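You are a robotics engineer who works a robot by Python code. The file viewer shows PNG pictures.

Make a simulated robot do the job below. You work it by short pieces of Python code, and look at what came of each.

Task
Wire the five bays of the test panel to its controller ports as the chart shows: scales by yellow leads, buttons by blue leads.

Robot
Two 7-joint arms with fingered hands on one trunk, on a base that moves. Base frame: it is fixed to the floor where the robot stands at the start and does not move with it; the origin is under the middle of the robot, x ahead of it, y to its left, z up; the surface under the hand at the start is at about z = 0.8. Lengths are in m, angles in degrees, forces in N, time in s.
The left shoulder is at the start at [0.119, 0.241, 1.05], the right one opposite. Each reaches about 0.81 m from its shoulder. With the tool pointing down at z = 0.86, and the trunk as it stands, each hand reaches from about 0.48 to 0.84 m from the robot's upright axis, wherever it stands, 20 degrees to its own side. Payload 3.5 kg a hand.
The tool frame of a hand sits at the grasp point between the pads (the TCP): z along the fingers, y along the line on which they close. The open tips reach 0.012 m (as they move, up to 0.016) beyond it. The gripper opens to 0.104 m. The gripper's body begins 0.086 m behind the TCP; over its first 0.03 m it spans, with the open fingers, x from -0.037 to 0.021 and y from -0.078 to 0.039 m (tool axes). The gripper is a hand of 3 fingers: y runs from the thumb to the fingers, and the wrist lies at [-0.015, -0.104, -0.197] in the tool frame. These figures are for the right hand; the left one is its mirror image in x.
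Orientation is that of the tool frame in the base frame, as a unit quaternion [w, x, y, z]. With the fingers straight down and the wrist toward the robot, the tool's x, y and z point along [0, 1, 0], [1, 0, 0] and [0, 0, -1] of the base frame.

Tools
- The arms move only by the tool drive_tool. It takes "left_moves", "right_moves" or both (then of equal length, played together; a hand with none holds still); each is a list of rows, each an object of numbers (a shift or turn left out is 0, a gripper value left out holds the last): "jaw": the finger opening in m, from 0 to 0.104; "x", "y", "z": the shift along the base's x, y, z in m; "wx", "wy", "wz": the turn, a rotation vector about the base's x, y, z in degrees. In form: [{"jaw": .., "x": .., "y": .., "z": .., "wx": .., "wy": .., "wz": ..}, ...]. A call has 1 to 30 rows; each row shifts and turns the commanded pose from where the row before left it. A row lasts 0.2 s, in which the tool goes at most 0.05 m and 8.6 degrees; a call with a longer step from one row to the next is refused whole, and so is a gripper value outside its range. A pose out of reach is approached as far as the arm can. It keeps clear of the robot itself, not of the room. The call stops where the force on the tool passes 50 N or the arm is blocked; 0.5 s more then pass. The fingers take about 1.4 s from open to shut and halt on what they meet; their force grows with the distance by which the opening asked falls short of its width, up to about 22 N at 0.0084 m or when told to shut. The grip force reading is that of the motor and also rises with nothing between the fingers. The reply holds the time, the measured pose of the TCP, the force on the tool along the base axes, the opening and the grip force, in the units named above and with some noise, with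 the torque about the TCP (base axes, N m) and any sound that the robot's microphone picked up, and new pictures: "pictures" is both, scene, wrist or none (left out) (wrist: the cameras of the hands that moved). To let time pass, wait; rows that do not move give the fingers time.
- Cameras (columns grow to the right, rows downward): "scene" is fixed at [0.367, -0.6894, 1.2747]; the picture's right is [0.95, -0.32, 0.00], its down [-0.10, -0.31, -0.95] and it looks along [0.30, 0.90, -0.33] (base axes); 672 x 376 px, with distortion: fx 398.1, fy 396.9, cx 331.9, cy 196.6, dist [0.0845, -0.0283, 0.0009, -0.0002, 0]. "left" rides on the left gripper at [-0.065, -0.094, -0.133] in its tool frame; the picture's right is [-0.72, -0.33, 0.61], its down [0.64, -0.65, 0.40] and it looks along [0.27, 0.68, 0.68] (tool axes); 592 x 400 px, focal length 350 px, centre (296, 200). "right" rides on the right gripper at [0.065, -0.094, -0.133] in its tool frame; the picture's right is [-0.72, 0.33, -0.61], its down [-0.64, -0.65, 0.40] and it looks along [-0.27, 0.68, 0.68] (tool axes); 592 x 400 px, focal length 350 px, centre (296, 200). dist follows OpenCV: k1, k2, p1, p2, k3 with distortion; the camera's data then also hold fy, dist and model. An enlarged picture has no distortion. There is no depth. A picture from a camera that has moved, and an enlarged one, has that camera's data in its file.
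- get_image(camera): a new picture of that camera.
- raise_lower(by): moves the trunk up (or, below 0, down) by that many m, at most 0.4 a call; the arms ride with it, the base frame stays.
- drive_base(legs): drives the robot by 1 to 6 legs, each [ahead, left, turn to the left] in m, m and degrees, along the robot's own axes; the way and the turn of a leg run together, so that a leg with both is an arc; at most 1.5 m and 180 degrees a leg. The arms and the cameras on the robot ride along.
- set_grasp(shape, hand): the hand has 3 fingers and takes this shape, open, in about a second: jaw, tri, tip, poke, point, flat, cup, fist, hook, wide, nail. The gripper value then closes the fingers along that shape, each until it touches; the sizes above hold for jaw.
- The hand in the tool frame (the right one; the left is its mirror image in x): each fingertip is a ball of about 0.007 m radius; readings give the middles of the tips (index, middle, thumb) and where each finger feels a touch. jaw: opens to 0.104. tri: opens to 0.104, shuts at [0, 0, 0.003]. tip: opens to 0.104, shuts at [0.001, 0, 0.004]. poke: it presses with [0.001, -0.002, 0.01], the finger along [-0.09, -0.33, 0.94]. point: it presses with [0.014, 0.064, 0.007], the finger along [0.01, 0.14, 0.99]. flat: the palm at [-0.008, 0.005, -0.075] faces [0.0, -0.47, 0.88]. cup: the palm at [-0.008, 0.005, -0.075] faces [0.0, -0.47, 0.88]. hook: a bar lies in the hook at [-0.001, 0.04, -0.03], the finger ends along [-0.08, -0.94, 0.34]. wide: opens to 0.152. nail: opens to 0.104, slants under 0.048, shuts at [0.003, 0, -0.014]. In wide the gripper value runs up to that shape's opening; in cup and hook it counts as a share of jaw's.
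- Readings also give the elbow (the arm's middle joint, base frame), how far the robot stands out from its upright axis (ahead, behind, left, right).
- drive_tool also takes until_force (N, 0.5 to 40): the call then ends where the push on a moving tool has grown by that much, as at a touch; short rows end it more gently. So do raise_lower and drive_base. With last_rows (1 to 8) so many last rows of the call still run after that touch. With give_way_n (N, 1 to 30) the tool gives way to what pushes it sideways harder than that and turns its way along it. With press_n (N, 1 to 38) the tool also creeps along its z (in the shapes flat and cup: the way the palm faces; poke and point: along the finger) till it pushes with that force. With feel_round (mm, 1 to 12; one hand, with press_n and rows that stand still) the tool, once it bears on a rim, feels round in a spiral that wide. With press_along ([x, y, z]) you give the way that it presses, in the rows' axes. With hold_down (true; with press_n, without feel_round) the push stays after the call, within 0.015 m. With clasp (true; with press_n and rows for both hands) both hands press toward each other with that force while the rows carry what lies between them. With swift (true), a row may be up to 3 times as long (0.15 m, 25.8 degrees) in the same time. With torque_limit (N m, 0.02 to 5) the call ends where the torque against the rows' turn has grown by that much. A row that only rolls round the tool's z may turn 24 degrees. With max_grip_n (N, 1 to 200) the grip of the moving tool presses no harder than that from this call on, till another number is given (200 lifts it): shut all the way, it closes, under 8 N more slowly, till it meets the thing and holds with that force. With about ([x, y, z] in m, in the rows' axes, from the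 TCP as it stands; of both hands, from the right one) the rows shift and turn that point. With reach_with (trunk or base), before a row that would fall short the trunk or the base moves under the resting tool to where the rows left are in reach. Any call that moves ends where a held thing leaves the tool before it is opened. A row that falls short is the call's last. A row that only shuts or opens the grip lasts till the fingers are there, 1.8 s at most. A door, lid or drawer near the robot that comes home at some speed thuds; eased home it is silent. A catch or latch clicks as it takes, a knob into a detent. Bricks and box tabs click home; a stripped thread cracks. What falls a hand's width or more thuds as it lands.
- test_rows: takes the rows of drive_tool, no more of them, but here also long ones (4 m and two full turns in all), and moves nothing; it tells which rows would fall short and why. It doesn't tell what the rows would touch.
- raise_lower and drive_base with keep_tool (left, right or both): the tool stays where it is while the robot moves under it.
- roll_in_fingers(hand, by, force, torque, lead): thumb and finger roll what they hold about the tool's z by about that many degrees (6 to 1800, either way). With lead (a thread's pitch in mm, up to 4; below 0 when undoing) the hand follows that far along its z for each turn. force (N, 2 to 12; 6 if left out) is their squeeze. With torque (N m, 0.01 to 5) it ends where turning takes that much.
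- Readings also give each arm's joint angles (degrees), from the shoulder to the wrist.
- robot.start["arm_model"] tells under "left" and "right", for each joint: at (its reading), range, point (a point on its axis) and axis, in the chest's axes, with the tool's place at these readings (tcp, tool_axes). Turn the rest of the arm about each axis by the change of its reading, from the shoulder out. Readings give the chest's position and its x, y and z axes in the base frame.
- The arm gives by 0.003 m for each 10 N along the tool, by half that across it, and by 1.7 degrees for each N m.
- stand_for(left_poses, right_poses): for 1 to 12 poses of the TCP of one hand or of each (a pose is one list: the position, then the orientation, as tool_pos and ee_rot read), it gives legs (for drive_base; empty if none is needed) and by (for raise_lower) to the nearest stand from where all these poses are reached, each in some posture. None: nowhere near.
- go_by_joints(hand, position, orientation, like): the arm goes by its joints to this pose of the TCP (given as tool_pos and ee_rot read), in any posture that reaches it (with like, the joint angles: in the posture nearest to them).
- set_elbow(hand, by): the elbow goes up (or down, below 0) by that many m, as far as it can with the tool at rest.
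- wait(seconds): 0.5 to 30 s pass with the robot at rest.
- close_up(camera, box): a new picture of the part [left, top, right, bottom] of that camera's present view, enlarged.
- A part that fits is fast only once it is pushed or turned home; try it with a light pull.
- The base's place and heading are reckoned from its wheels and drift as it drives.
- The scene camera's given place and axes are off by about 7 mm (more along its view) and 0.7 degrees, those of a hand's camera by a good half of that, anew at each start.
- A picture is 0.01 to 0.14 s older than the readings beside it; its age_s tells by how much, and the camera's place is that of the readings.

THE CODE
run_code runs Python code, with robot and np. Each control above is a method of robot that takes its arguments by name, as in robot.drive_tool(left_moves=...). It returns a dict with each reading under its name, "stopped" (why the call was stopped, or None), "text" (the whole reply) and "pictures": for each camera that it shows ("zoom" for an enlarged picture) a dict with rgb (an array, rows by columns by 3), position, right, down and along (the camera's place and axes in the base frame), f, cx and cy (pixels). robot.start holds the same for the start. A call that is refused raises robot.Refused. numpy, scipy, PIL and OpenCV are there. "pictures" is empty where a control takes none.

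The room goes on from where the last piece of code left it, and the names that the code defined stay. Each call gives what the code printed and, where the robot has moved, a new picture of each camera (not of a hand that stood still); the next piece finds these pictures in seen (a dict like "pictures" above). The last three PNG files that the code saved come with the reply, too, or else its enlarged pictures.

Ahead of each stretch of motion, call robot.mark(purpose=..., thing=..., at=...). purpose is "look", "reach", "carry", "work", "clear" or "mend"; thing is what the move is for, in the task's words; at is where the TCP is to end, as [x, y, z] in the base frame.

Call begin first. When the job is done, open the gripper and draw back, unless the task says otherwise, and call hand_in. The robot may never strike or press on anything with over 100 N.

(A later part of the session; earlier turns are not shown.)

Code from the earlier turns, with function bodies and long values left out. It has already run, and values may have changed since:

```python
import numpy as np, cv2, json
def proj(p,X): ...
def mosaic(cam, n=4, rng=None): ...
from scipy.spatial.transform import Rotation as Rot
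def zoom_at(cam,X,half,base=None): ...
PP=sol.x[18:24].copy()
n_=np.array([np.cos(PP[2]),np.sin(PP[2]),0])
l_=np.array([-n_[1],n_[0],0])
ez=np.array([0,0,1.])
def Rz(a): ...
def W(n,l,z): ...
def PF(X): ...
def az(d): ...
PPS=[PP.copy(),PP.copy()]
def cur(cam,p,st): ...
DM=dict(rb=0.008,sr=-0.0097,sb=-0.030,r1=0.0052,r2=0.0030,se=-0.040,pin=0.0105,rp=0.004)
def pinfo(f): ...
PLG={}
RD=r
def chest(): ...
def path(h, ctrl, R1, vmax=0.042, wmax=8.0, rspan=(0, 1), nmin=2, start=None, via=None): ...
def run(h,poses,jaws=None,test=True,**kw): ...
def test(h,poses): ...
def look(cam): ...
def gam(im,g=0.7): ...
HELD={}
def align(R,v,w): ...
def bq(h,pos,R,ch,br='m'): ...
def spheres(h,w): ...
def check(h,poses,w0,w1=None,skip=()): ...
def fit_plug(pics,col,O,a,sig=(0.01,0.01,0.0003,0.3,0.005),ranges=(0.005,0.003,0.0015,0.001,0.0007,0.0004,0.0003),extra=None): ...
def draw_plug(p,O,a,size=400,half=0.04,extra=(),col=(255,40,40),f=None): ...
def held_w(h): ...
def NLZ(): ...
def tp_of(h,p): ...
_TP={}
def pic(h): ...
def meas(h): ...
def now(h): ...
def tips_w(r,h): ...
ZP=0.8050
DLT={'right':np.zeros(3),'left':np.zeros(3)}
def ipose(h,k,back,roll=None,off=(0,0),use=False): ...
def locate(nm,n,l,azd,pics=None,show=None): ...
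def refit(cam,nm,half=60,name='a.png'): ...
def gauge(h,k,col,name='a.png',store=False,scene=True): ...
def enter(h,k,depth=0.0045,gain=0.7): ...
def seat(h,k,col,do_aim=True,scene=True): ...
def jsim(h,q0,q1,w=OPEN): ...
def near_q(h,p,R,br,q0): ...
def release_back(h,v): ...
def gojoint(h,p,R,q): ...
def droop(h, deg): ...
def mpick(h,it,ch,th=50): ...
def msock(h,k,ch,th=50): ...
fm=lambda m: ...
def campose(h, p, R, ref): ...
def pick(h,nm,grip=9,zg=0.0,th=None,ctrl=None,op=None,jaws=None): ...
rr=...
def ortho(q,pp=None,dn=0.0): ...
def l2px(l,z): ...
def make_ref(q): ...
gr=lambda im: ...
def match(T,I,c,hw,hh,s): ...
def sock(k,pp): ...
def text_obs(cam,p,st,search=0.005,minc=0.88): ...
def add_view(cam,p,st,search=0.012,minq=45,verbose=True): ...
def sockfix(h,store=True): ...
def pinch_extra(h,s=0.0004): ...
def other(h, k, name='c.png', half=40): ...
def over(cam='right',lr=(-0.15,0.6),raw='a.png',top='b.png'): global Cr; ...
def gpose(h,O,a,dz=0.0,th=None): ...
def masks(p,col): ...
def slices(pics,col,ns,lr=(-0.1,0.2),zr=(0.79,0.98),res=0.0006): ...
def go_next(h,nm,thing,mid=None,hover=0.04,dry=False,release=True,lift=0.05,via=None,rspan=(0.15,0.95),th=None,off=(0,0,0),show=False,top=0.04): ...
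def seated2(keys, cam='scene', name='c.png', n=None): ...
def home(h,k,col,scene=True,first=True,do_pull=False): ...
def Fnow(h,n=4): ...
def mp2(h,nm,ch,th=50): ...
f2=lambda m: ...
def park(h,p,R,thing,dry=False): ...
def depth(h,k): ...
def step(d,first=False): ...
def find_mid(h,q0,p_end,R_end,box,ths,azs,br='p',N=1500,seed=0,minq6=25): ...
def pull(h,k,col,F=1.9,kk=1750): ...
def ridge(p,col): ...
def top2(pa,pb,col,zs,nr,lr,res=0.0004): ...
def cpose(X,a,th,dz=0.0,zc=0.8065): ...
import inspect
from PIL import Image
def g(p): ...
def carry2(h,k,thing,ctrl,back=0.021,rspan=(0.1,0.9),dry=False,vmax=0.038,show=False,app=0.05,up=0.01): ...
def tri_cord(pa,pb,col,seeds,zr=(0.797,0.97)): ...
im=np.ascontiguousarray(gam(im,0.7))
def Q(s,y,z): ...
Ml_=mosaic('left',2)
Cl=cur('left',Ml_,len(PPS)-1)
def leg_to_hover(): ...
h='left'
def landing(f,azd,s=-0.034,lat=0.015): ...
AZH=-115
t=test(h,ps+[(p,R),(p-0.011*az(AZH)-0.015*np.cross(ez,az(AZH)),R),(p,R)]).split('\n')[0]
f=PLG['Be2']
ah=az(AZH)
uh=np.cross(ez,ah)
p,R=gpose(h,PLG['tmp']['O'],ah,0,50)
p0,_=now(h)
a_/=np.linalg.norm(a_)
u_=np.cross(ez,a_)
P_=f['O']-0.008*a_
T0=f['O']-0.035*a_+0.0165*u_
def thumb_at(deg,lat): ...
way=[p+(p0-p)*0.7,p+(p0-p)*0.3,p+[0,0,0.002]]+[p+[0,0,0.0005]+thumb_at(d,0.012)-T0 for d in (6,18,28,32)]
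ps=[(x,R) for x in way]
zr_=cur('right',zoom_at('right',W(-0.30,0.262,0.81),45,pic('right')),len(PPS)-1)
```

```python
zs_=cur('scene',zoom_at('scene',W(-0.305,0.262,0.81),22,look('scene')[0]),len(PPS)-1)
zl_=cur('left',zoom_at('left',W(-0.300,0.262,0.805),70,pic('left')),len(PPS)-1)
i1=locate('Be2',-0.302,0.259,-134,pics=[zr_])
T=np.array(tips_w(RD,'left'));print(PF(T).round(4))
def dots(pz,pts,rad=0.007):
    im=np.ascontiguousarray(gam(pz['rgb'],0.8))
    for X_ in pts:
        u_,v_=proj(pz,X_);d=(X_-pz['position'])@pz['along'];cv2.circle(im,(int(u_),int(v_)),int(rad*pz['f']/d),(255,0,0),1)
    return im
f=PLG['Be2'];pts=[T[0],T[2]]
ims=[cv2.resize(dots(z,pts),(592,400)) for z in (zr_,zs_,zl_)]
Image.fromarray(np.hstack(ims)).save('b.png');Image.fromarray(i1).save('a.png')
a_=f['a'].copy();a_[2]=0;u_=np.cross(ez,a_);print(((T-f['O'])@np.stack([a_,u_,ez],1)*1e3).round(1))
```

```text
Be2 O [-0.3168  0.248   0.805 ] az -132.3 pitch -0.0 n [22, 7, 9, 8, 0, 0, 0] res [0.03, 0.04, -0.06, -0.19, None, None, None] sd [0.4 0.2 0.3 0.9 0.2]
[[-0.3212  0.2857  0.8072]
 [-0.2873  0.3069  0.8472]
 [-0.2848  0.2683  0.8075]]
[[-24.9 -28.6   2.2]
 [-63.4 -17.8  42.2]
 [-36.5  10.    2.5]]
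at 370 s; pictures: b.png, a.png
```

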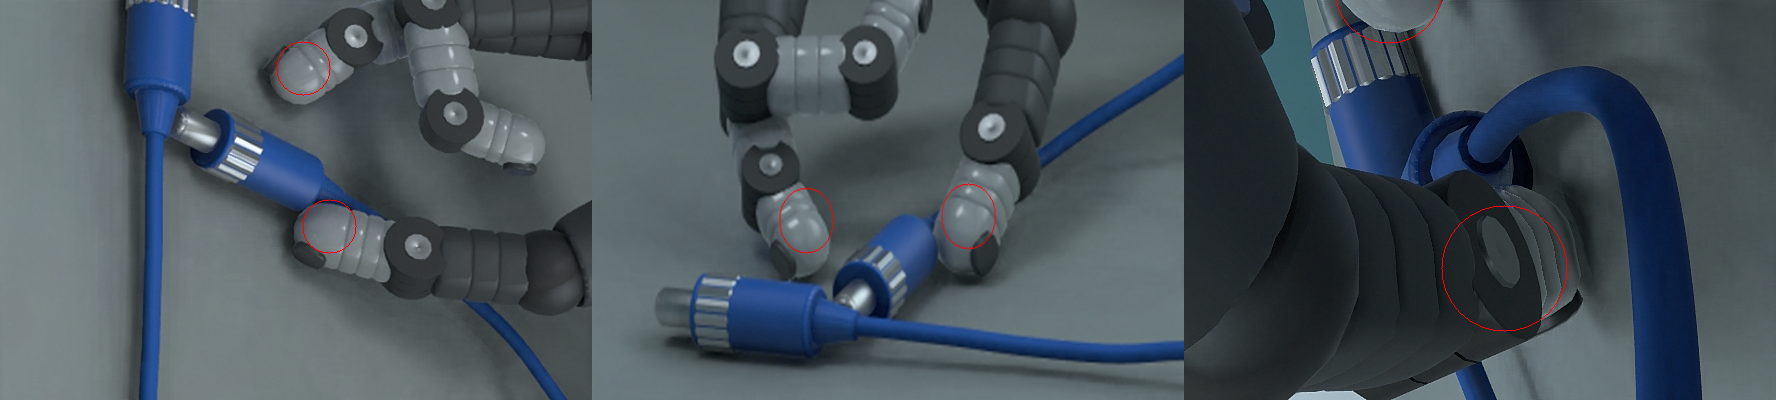

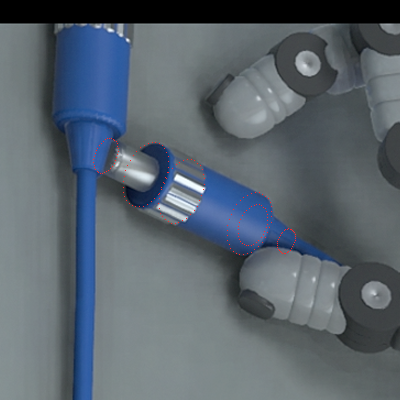

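```python
p0,_=now(h)
ps=[(p0+[0,0,0.0022]-0.004*uh-0.001*ah,R),(p0+[0,0,0.0025]-0.0085*uh-0.002*ah,R)]
r=run(h,ps)
zr_=cur('right',zoom_at('right',W(-0.305,0.265,0.81),45,pic('right')),len(PPS)-1)
i1=locate('Be2',-0.308,0.264,-115,pics=[zr_])
Image.fromarray(np.hstack([gam(zr_['rgb'],0.8),i1])).save('c.png')
T=np.array(tips_w(RD,'left'));f=PLG['Be2'];a_=f['a'].copy();a_[2]=0;u_=np.cross(ez,a_);print(((T-f['O'])@np.stack([a_,u_,ez],1)*1e3).round(1))
```

```text
t 371.0 stopped None | PF [-0.3122  0.2875  0.8098] F [1.2 0.2 4.3] w 0.0268 g 5.2 q [80, 35, -71, 92, 128, -107, -159] rd-pic [ 0.6 -0.4  1.1] err [-2.4  1.1 -2.1] 0.5
   > left_touch: [[-0.0028, 0.0224, 0.0129], -, [-0.0037, -0.0251, 0.0127]]
Be2 O [-0.3208  0.2493  0.805 ] az -113.2 pitch -0.0 n [22, 8, 9, 8, 0, 0, 0] res [0.03, 0.03, -0.1, -0.28, None, None, None] sd [0.4 0.2 0.3 0.7 0.2]
[[-37.4 -28.7   1.8]
 [-67.8  -2.8  43.1]
 [-35.8  13.6   2.3]]
at 371 s; pictures: scene, left, c.png
```

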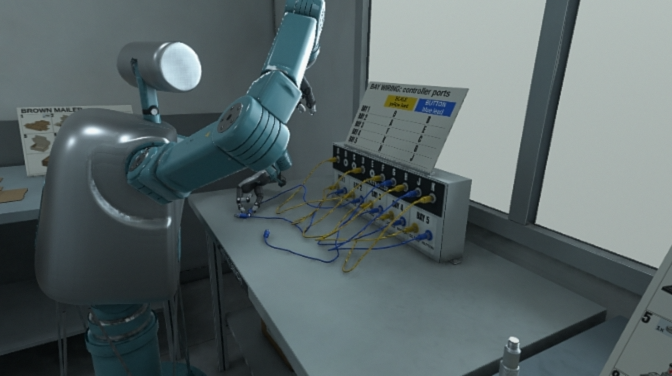

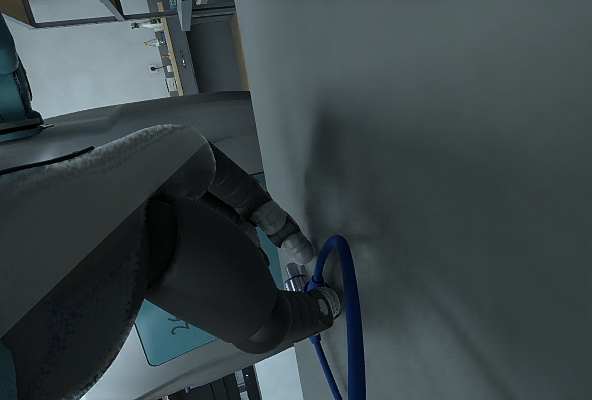

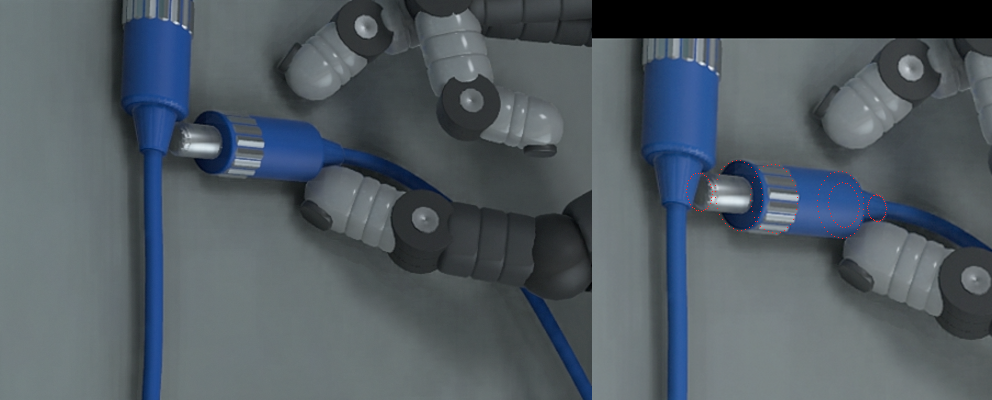

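```python
f=PLG['Be2'];Cc=f['O']-0.018*f['a'];ah=az(-114.5)
p,R=gpose(h,Cc+0.018*ah,ah,0.0028,50);p0,_=now(h);uh=np.cross(ez,ah);print(((p-p0)@np.stack([ah,uh,ez],1)*1e3).round(1))
ps=path(h,[p0+uh*((p-p0)@uh)*1.2+[0,0,0.001],p],R,vmax=0.009);print(((np.array([x[0] for x in ps])-p)@np.stack([ah,uh,ez],1)*1e3).round(1))
r=run(h,ps)
zr_=cur('right',zoom_at('right',W(-0.305,0.265,0.81),45,pic('right')),len(PPS)-1)
i1=locate('Be2',-0.312,0.264,-116,pics=[zr_])
Image.fromarray(np.hstack([gam(zr_['rgb'],0.8),i1])).save('c.png')
refit('left','Be2',half=70)
T=np.array(tips_w(RD,'left'));f=PLG['Be2'];a_=f['a'].copy();a_[2]=0;u_=np.cross(ez,a_);print(((T-f['O'])@np.stack([a_,u_,ez],1)*1e3).round(1))
```

```text
[17.4  9.2  1.6]
[[-16.7  -5.3  -1.2]
 [-10.4  -0.4  -0.5]
 [ -3.1   0.2  -0.1]
 [  0.    0.    0. ]]
t 372.6 stopped None | PF [-0.3095  0.2672  0.81  ] F [-0.4 -0.1 -0.5] w 0.0251 g 0.0 q [80, 33, -71, 91, 127, -105, -158] rd-pic [-1.7  0.7  0.1] err [ 1.7 -0.7 -1.4] 0.2
Be2 O [-0.3201  0.2478  0.805 ] az -123.2 pitch -0.0 n [23, 8, 9, 8, 0, 0, 0] res [-0.01, 0.01, -0.07, -0.24, None, None, None] sd [0.4 0.2 0.3 0.7 0.2]
Be2 O [-0.323   0.2476  0.8053] az -123.1 pitch 0.1 n [9, 7, 5, 14, 11, 11, 11] res [0.01, -0.0, 0.02, -0.01, -0.08, 0.02, 0.01] sd [0.8 0.3 0.2 0.3 0.2] moved [-2.9 -0.2  0.3]
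[[-17.9 -19.4   2.2]
 [-54.7  -0.2  42.5]
 [-24.3  21.1   2.4]]
at 373 s; pictures: scene, left, c.png, a.png
```

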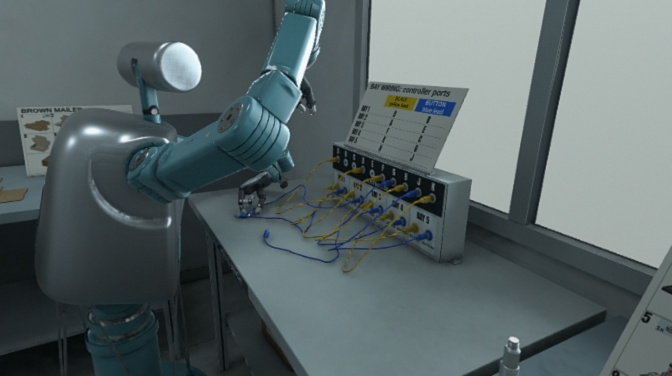

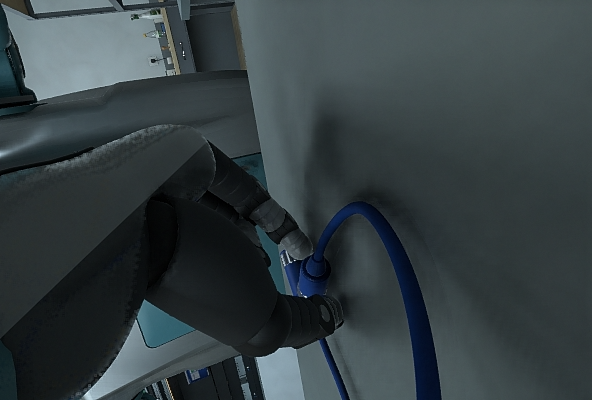

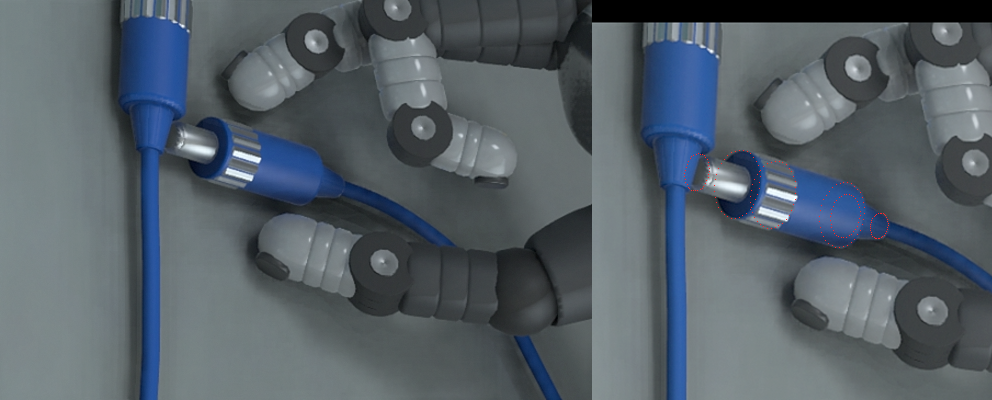

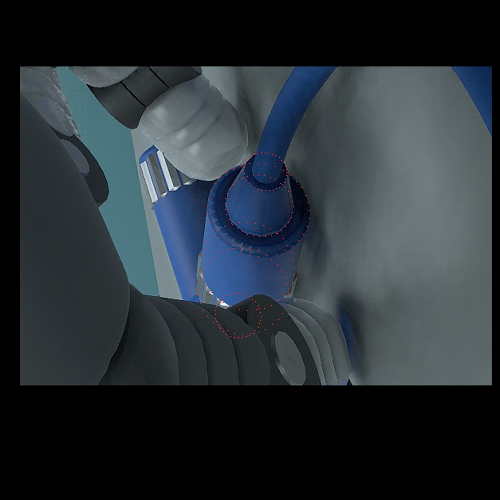

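```python
f=PLG['Be2'];f['O']=W(-0.3222,0.2477,ZP);Cc=f['O']-0.018*az(-123)
okz=None
for azd,th in [(-122,50),(-122,48),(-120,49),(-118,50)]:
    ah=az(azd);p,R=gpose(h,Cc+0.018*ah,ah,0.001,th);ps=path(h,[p],R,vmax=0.018,rspan=(0,0.6))
    t=test(h,ps+[(p+[0,0,0.03],R)]).split('\n')[0];print(azd,th,t,bq(h,p,R,chest(),'m')[:2])
    if okz is None and 'every row' in t: okz=(azd,th)
if okz:
    ah=az(okz[0]);PLG['Be2']=dict(O=Cc+0.018*ah,a=ah)
    pick('left','Be2',op=0.026,ctrl=[],zg=0.001,th=okz[1])
    Image.fromarray(gam(zoom_at('right',W(-0.305,0.265,0.81),45,pic('right'))['rgb'],0.8)).save('c.png')
```

```text
-122 50 every row is in reach (6, [88, 29, -82, 86, 131, -106, -166])
-122 48 every row is in reach (7, [88, 29, -82, 87, 130, -106, -164])
-120 49 every row is in reach (8, [88, 30, -81, 87, 131, -105, -164])
-118 50 every row is in reach (8, [83, 31, -75, 88, 129, -106, -161])
t 373.4 stopped None | PF [-0.31    0.2648  0.8102] F [0.1 0.8 2.1] w 0.0252 g 0.1 q [81, 28, -72, 86, 126, -111, -162] rd-pic [-0.5 -0.3  1.4] err [-0.4  0.2  0.6] 0.3
   > left_touch: [[-0.0022, 0.0218, 0.0131], -, -]
short of aim [ 0.4 -0.2 -0.6]
t 374.7 stopped None | PF [-0.3104  0.2649  0.8105] F [-0.1 -0.1  2.6] w 0.0085 g 9.1 q [81, 28, -72, 86, 126, -111, -162] rd-pic [-0.6 -0.2  1.4] 
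   > left_touch: [[-0.0013, 0.0086, 0.0068], -, [0.0, -0.0083, 0.0035]]
[[-0.0012, 0.0095, 0.005], [0.0093, -0.0036, -0.0493], [0.0, -0.0143, 0.0033]]
O [-0.3208  0.2486  0.8068] az -122.4 pitch 1.0 n [10, 9, 0, 15, 10, 11, 10] res [0.09, 0.03, None, 0.06, -0.05, 0.1, -0.02] sd [0.5 0.3 0.2 0.5 0.3] 
 pinch s -16.6 over 0.8 side -2.4
at 375 s; pictures: scene, left, a.png, c.png
```

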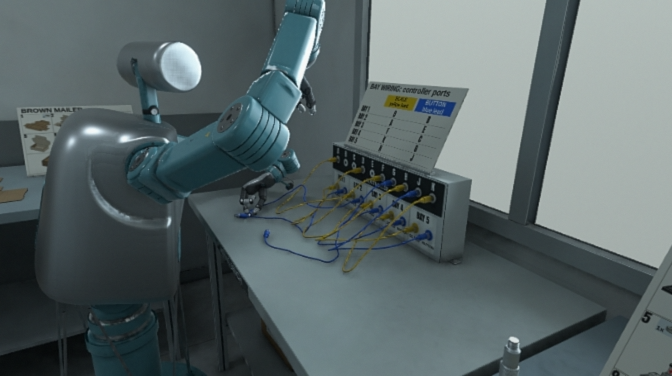

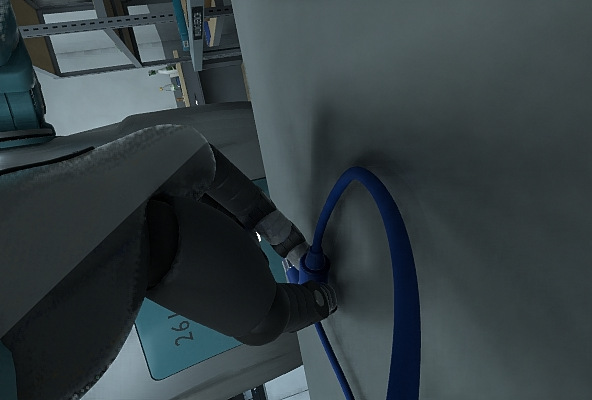

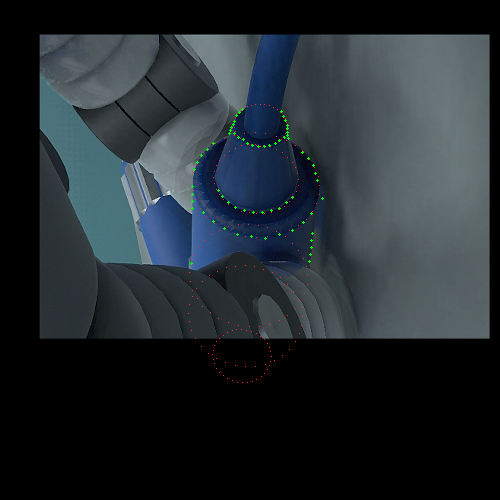

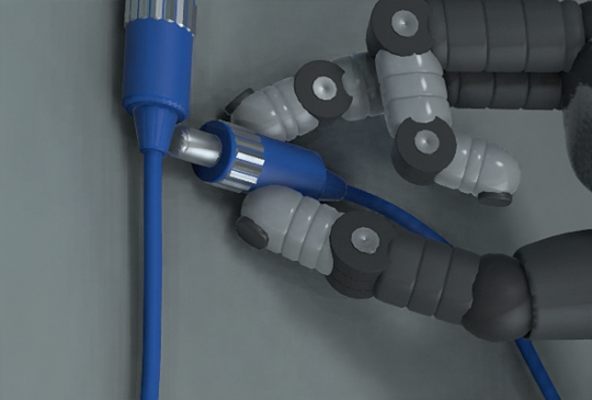

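```python
h='left';droop(h,5);p0,_=now(h)
ctrl=[p0+[0,0,0.08]+0.01*l_,W(-0.30,0.17,0.96),W(-0.19,0.04,0.99)]
carry2(h,'E','blue lead to port E',ctrl,dry=True,show=True,vmax=0.038,app=0.05,up=0.018,rspan=(0.05,0.85))
```

```text
22 min clear panel/table/body-table/plugs [30. 43. 70. 12.] every row is in reach
[-0.31   0.265  0.827] min clear panel/table/body-table/plugs [97. 19. 46. 71.]
[-0.308  0.259  0.851] min clear panel/table/body-table/plugs [104.  43.  70.  82.]
[-0.305  0.248  0.87 ] min clear panel/table/body-table/plugs [111.  62.  89.  94.]
[-0.3    0.235  0.886] min clear panel/table/body-table/plugs [119.  78. 105. 106.]
[-0.294  0.221  0.899] min clear panel/table/body-table/plugs [127.  91. 119. 116.]
[-0.287  0.207  0.911] min clear panel/table/body-table/plugs [136. 103. 131. 126.]
[-0.279  0.192  0.921] min clear panel/table/body-table/plugs [145. 113. 142. 135.]
[-0.27   0.177  0.93 ] min clear panel/table/body-table/plugs [154. 122. 152. 143.]
[-0.26   0.163  0.938] min clear panel/table/body-table/plugs [163. 131. 161. 150.]
[-0.249  0.148  0.946] min clear panel/table/body-table/plugs [171. 138. 169. 157.]
[-0.238  0.134  0.952] min clear panel/table/body-table/plugs [180. 144. 177. 162.]
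[-0.225  0.12   0.958] min clear panel/table/body-table/plugs [188. 150. 183. 155.]
[-0.212  0.107  0.963] min clear panel/table/body-table/plugs [193. 155. 190. 140.]
[-0.198  0.094  0.967] min clear panel/table/body-table/plugs [180. 159. 195. 124.]
[-0.183  0.081  0.97 ] min clear panel/table/body-table/plugs [166. 162. 200. 109.]
[-0.166  0.069  0.973] min clear panel/table/body-table/plugs [151. 165. 204.  94.]
[-0.149  0.058  0.975] min clear panel/table/body-table/plugs [135. 166. 207.  78.]
[-0.13   0.048  0.975] min clear panel/table/body-table/plugs [117. 167. 209.  63.]
[-0.109  0.039  0.975] min clear panel/table/body-table/plugs [ 98. 167. 209.  47.]
[-0.083  0.031  0.972] min clear panel/table/body-table/plugs [ 73. 164. 208.  31.]
[-0.053  0.026  0.966] min clear panel/table/body-table/plugs [ 43. 158. 201.  16.]
[-0.04   0.026  0.962] min clear panel/table/body-table/plugs [ 30. 154. 198.  12.]
at 375 s; pictures: scene
```

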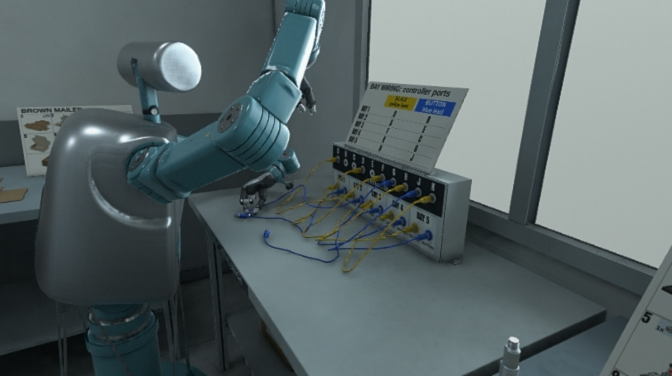

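```python
def poly_d(X,poly):
    best=9
    for A_,B2_ in zip(poly[:-1],poly[1:]):
        d=B2_-A_;s=np.clip((X-A_)@d/(d@d),0,1);best=min(best,np.linalg.norm(X-A_-s*d))
    return best
Ast=[W(*x) for x in [(0,0.234,0.958),(-0.04,0.234,0.958),(-0.07,0.24,0.94),(-0.105,0.25,0.89),(-0.14,0.25,0.85),(-0.22,0.22,0.81)]]
def cord_clear(h,ps,poly,w=0.015):
    A_=spheres(h,w);return [round(min(poly_d(R_@s[:3]+p_,poly)-s[3] for s in A_)*1e3) for p_,R_ in ps]
p1,R1=ipose(h,'E',0.021,None)
ps=path(h,ctrl+[p1-0.05*n_+[0,0,0.018],p1],R1,vmax=0.038,rspan=(0.05,0.85));cc=cord_clear(h,ps,Ast);print(cc)
if min(cc)>20:
    r=carry2(h,'E','blue lead to port E',ctrl,vmax=0.038,app=0.05,up=0.018,rspan=(0.05,0.85))
    _TP.clear(); print(gauge(h,'E','B',store=True))
```

```text
[57, 76, 83, 90, 97, 104, 112, 120, 128, 137, 146, 154, 157, 160, 163, 166, 169, 173, 176, 177, 169, 159]
22 min clear panel/table/body-table/plugs [30. 43. 70. 12.] every row is in reach
t 379.7 stopped None | PF [-0.0371  0.0265  0.9616] F [-0.5  0.7 -0.3] w 0.0075 g 4.7 q [113, -3, -88, 65, 70, -45, -26] rd-pic [-1.4  0.6  0.4] err [ 3.   0.5 -0.7] 0.3
   > left_touch: [[-0.0006, 0.0081, 0.0039], -, [-0.0005, -0.0064, 0.002]]
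[[-0.0011, 0.0089, 0.0038], [0.009, -0.0022, -0.0589], [0.0, -0.0123, 0.0025]]
marks 23 true-reported [-1.2 -0.2  0.1]
n [17, 9, 1, 16, 10, 7, 8] res [0.11, 0.04, -0.21, -0.02, 0.03, 0.19, -0.09] 
  tip-socket (array([-11.4,  -0.7,   5.8]), array([ 0. , 13.6])) pinch s -15.0 over 1.3 side -2.6
(array([-11.4,  -0.7,   5.8]), array([ 0. , 13.6]))
at 380 s; pictures: scene, left, a.png
```

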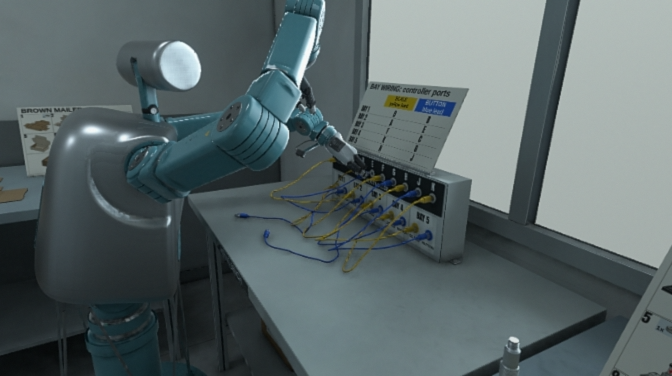

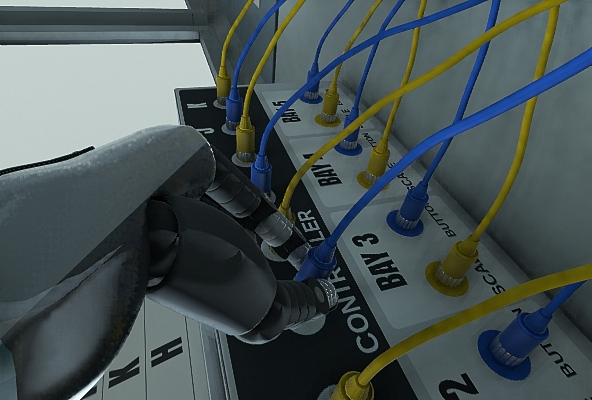

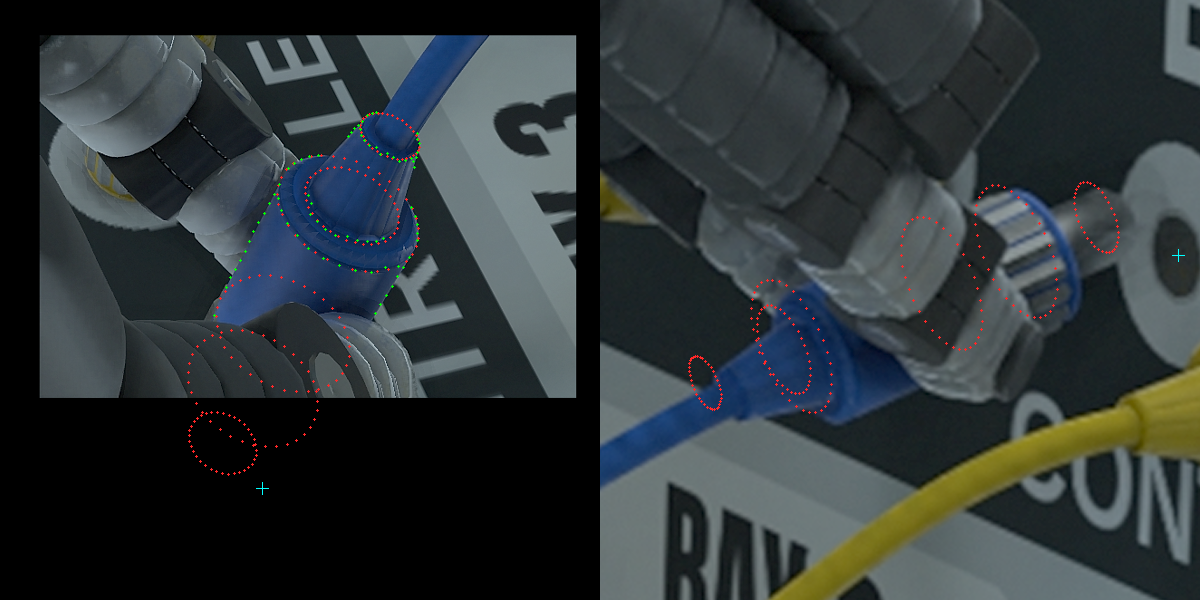

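```python
_TP.clear(); print(gauge(h,'E','B',store=True))
over('right',raw='c.png',top='b.png')
```

```text
marks 23 true-reported [-1.2 -0.2  0.1]
n [18, 8, 1, 16, 10, 11, 11] res [0.12, 0.08, 0.02, 0.08, -0.09, 0.07, -0.03] 
  tip-socket (array([-11.2,   0. ,   6.4]), array([ 1.6, 14.9])) pinch s -15.2 over 1.3 side -2.7
(array([-11.2,   0. ,   6.4]), array([ 1.6, 14.9]))
at 380 s; pictures: a.png, c.png, b.png
```

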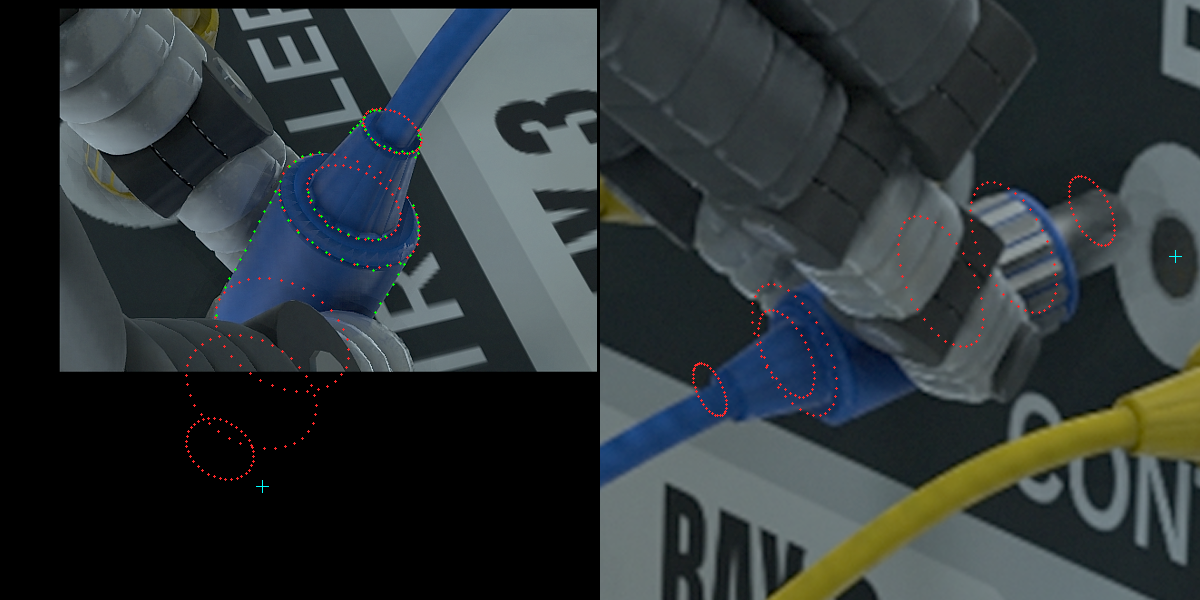

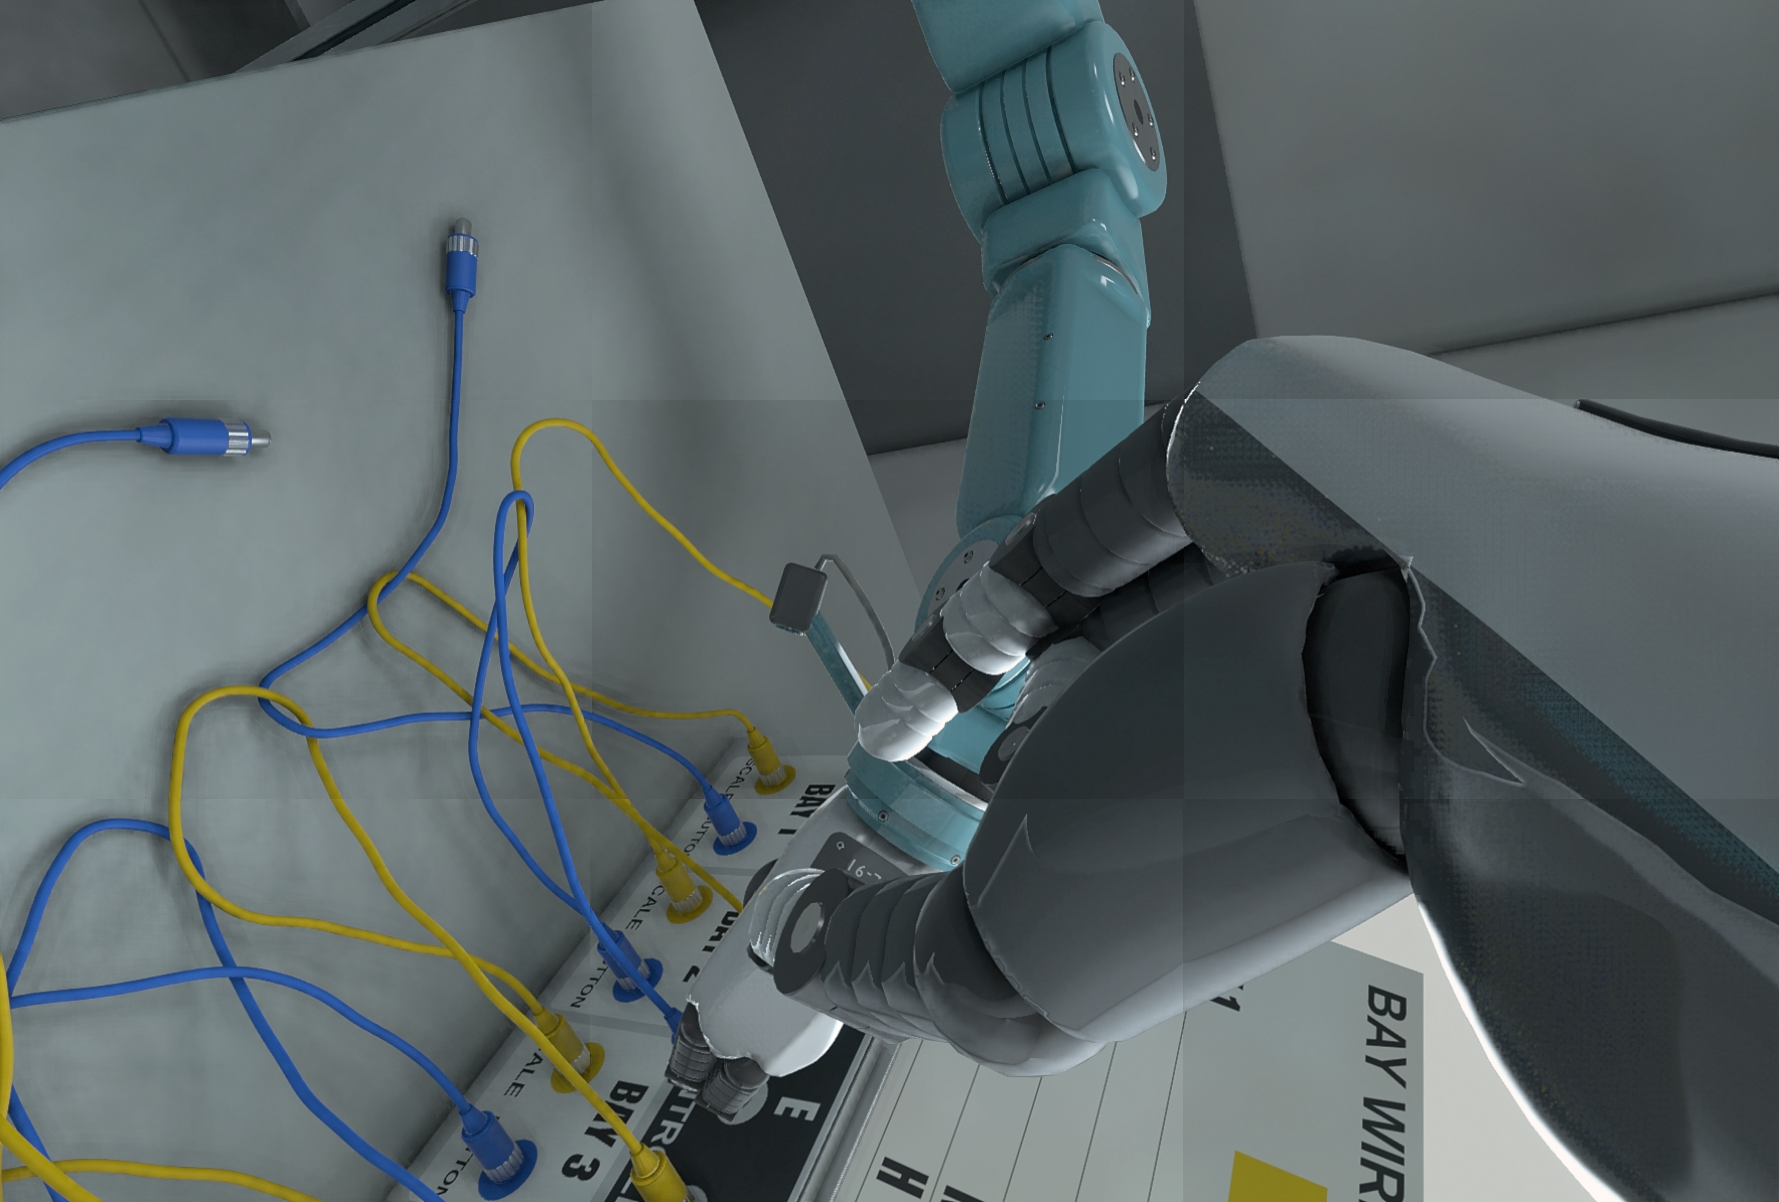

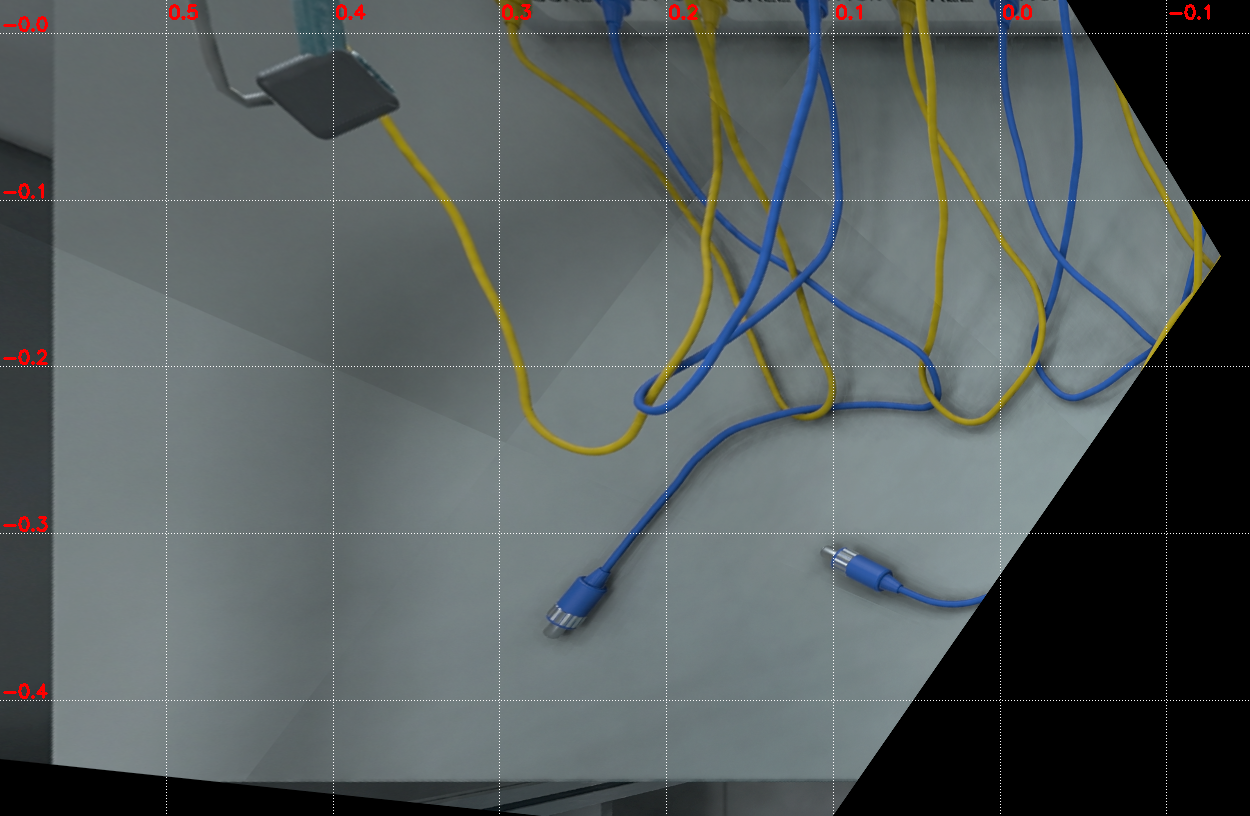

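```python
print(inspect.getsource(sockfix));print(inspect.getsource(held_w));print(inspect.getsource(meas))
pl_,rr=look('left');print(PF(np.array(rr['left_tool_pos'])).round(4),PF(np.array(RD['left_tool_pos'])).round(4),PF(meas('left')[0]).round(4),DLT['left']@NLZ())
Ml_=mosaic('left',2);Cl=cur('left',Ml_,len(PPS)-1)
im=np.ascontiguousarray(gam(Cl['rgb'],0.6))
for k in ['D','E','F','G','H','B2','S3','B3','S4']:
    c_=sock(k,PP)-DLT['left']
    for t in np.linspace(0,2*np.pi,30):
        u_,v_=proj(Cl,c_+0.0125*(np.cos(t)*l_+np.sin(t)*ez));cv2.circle(im,(int(round(u_)),int(round(v_))),1,(255,0,0),-1)
Image.fromarray(im).save('b.png')
other('left','E')
```

```text
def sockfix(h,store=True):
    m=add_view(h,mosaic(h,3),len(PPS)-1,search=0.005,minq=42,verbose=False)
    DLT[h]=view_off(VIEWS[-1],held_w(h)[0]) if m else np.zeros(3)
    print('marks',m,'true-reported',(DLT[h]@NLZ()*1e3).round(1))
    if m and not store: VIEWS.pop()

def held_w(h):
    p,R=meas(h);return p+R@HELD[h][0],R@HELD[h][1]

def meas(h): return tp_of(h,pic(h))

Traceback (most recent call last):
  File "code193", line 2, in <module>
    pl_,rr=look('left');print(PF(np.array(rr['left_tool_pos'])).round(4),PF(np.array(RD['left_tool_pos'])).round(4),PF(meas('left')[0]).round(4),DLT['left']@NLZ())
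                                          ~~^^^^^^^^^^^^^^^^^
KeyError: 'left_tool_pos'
at 380 s; pictures: none, as the robot has not moved
```

```python
print(PF(np.array(RD['left_tool_pos'])).round(4),PF(meas('left')[0]).round(4),DLT['left']@NLZ())
for i in range(4): print(PF(tp_of('left',look('left')[0])[0]).round(4))
Ml_=mosaic('left',2);Cl=cur('left',Ml_,len(PPS)-1)
im=np.ascontiguousarray(gam(Cl['rgb'],0.6))
for k in ['D','E','F','G','H','B2','S3','B3','S4']:
    c_=sock(k,PP)-DLT['left']
    for t in np.linspace(0,2*np.pi,30):
        u_,v_=proj(Cl,c_+0.0125*(np.cos(t)*l_+np.sin(t)*ez));cv2.circle(im,(int(round(u_)),int(round(v_))),1,(255,0,0),-1)
Image.fromarray(im).save('b.png')
O_,a_=held_w('left')
zs_=cur('scene',zoom_at('scene',O_-0.015*a_,24,look('scene')[0]),len(PPS)-1)
gs=fit_plug([zs_],'B',O_+DLT['left']+0.003*n_,a_,sig=(0.004,0.004,0.004,0.03,0.1),ranges=(0.003,0.002,0.001,0.0007));print(pinfo(gs),PF(O_+DLT['left']).round(4))
Image.fromarray(draw_plug(zs_,gs['O'],gs['a'],700,0.035,[sock('E',PP)])).save('a.png')
```

```text
[-0.0385  0.0271  0.962 ] [-0.0371  0.0265  0.9616] [-0.0012 -0.0002  0.0001]
[-0.0371  0.0265  0.9616]
[-0.0371  0.0265  0.9616]
[-0.0371  0.0265  0.9616]
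[-0.0371  0.0265  0.9616]
O [-0.02    0.0256  0.9585] az 1.6 pitch 13.5 n [9, 10, 0, 8, 0, 0, 0] res [-0.11, -0.07, None, -0.0, None, None, None] sd [1.8 3.2 1.7 1.7 1.6] [-0.0213  0.0257  0.9618]
at 380 s; pictures: b.png, a.png
```

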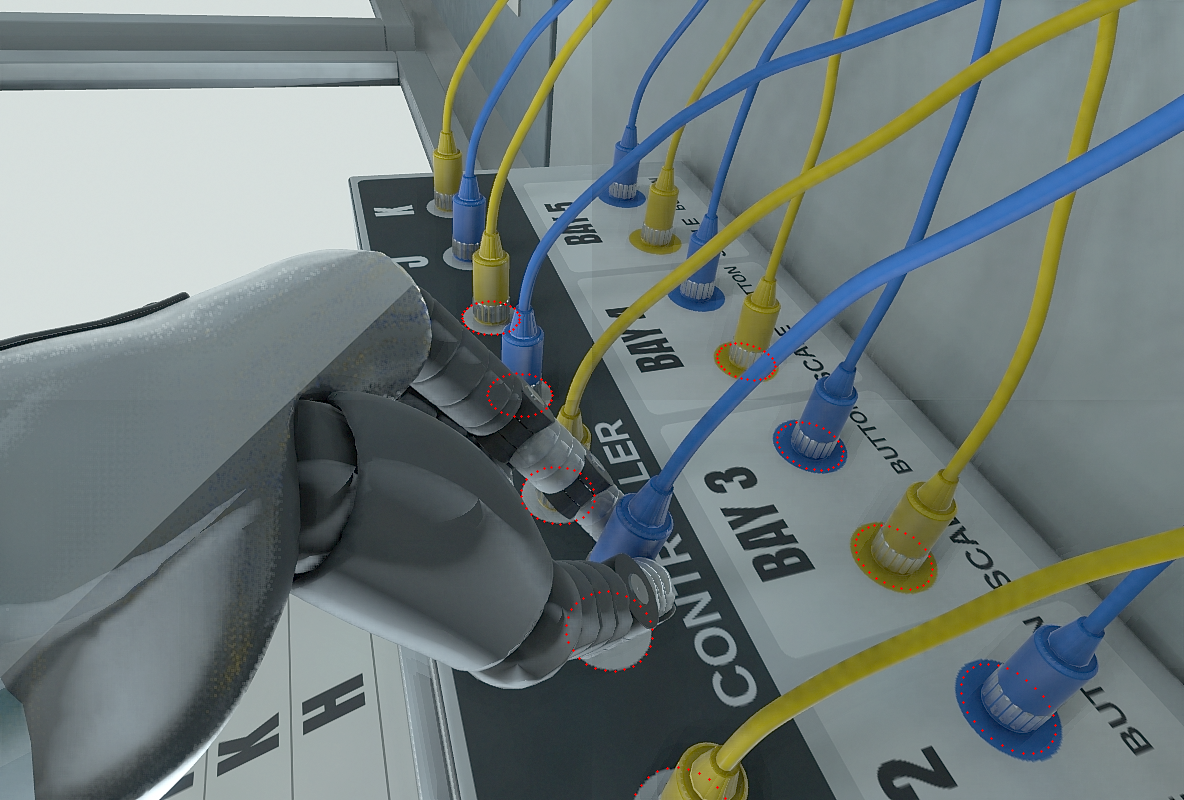

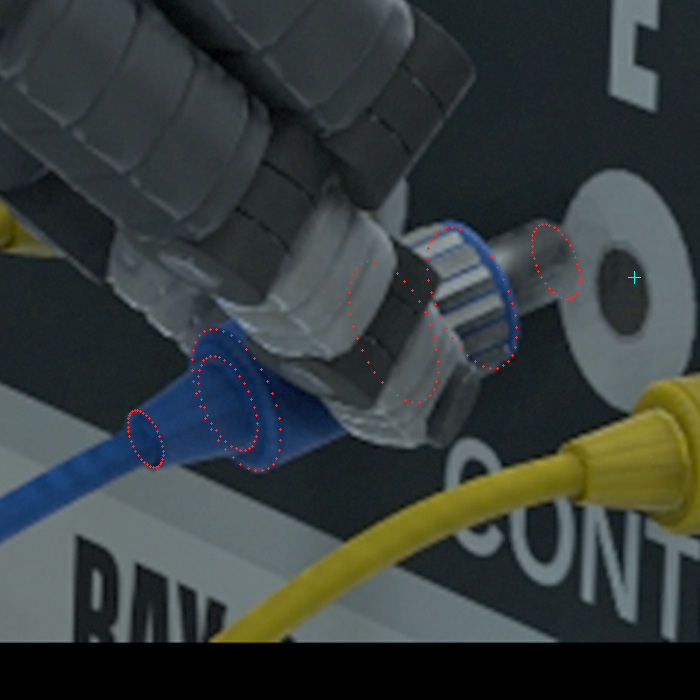

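```python
def aim2(h,k,gap=0.006,grip=15,off=(0,0),frac=1.0):
    Oh,ah=HELD[h];p0,Ra=meas(h);R1=align(Ra,Ra@ah,n_)
    R1=(Rot.from_rotvec(frac*Rot.from_matrix(R1@Ra.T).as_rotvec())*Rot.from_matrix(Ra)).as_matrix()
    tip=Oh+DM['pin']*ah
    p1=sock(k,PP)-DLT[h]-gap*n_+off[0]*l_+off[1]*ez-R1@tip
    ps=path(h,[p1-0.003*n_,p1],R1,vmax=0.008,wmax=4.5,nmin=2);t=test(h,ps).split('\n')[0];print(len(ps),check(h,ps,0.012),t)
    if 'every row' not in t: return None
    return run(h,ps,[0.0]+[None]*(len(ps)-1),max_grip_n=grip)
r=aim2('left','E',gap=0.007,off=(0,0.001))
_TP.clear(); print(gauge('left','E','B',store=False))
```

```text
5 min clear panel/table/body-table/plugs [ 23. 154. 202.  11.] every row is in reach
t 381.5 stopped None | PF [-0.0356  0.0274  0.9635] F [ 0.  -0.9  0.3] w 0.0051 g 6.8 q [114, -11, -82, 41, 95, -55, -48] rd-pic [-1.4 -1.9  0.4] err [-3.   0.2  0.2] 0.2
   > left_touch: [[-0.0003, 0.0082, 0.0041], -, [-0.0016, -0.0069, 0.0027]]
marks 22 true-reported [ 0.7 -0.8 -0.1]
n [18, 8, 1, 16, 10, 8, 10] res [0.06, 0.12, -0.05, -0.01, 0.03, 0.1, -0.09] 
  tip-socket (array([-7.9, -1.6,  0.2]), array([-2.3, -0.6])) pinch s -15.8 over 0.8 side -2.6
(array([-7.9, -1.6,  0.2]), array([-2.3, -0.6]))
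at 382 s; pictures: scene, left, a.png
```

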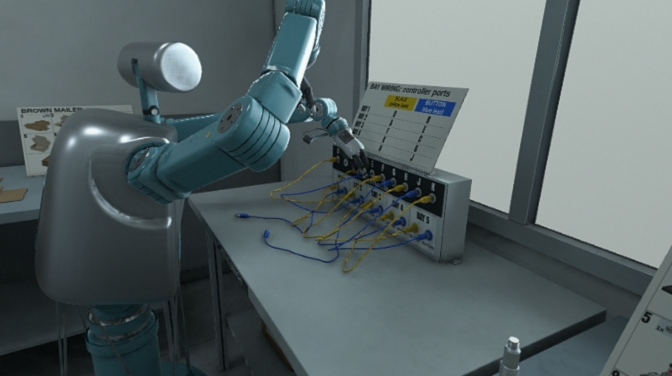

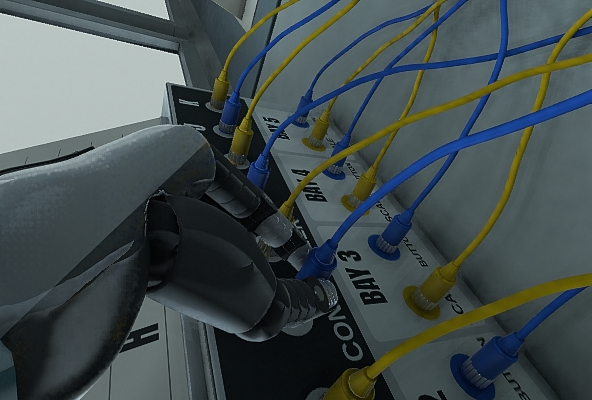

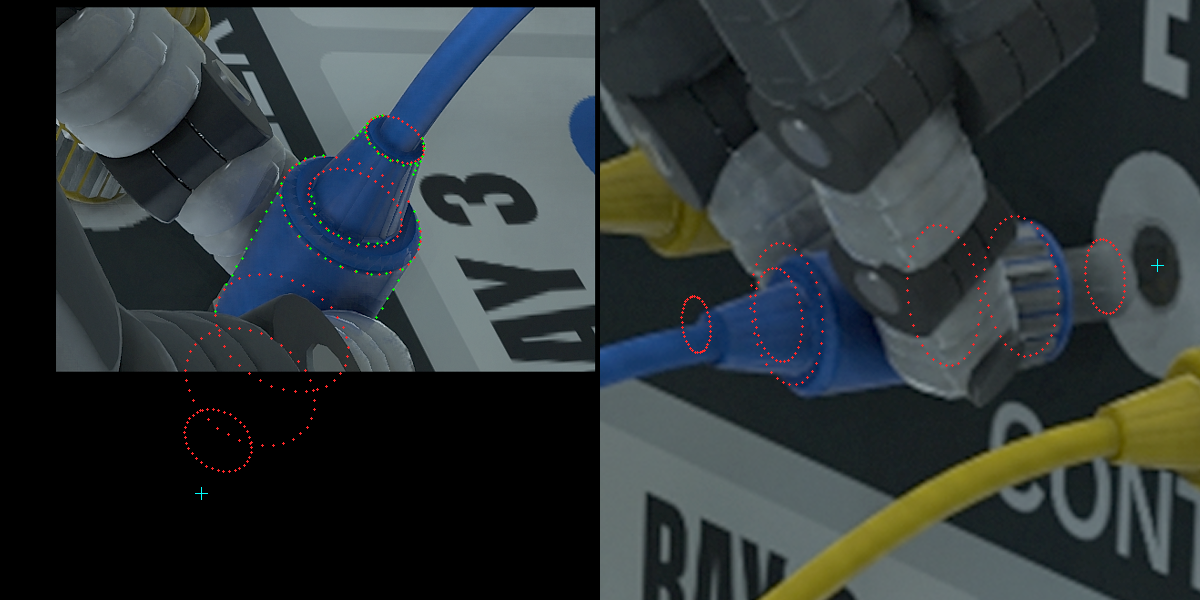

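```python
p0,Ra=now('left');print(test('left',[(p0+0.015*n_,Ra),(p0+0.03*n_,Ra)]).split('\n')[0], test('left',[(p0+0.02*n_,Ra),(p0+0.04*n_,Ra)]).split('\n')[0])
r=aim2('left','E',gap=0.0038,off=(0.0004,0.0008))
_TP.clear(); print(gauge('left','E','B',store=False))
```

```text
left hand would fall short: row 2 (row 2: joint 2 at its end (1 is at the shoulder); short by 0.006 m and 0.0 degrees; the last pose is in reach with the trunk moved by -0.05 m; with reach_with the robot looks for a place from which the rows are in reach) left hand would fall short: row 2 (row 2: joint 2 at its end (1 is at the shoulder); short by 0.016 m and 0.0 degrees; no clear posture reaches the last pose from here; it does with the base 0.1 m ahead and 0.0 to the left; it does with the tool turned by [5.0, -30.0, 0.0] degrees about the base axes; with reach_with the robot looks for a place from which the rows are in reach)
3 min clear panel/table/body-table/plugs [ 22. 155. 225.  13.] every row is in reach
t 382.7 stopped None | PF [-0.0318  0.028   0.9623] F [ 0.2  0.3 -0.1] w 0.0051 g 6.9 q [114, -11, -82, 41, 93, -54, -46] rd-pic [-1.2 -1.5  2.4] err [-0.1 -0.4 -1.5] 0.3
   > left_touch: [[-0.0004, 0.008, 0.0049], -, [-0.0012, -0.0069, 0.0036]]
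marks 23 true-reported [ 0.8 -1.1  0.8]
n [18, 10, 1, 16, 11, 10, 10] res [0.06, 0.07, -0.06, 0.01, 0.05, 0.11, -0.08] 
  tip-socket (array([-3.7, -0.6, -0.1]), array([-0.3, -0.2])) pinch s -15.9 over 0.9 side -2.8
(array([-3.7, -0.6, -0.1]), array([-0.3, -0.2]))
at 383 s; pictures: scene, left, a.png
```

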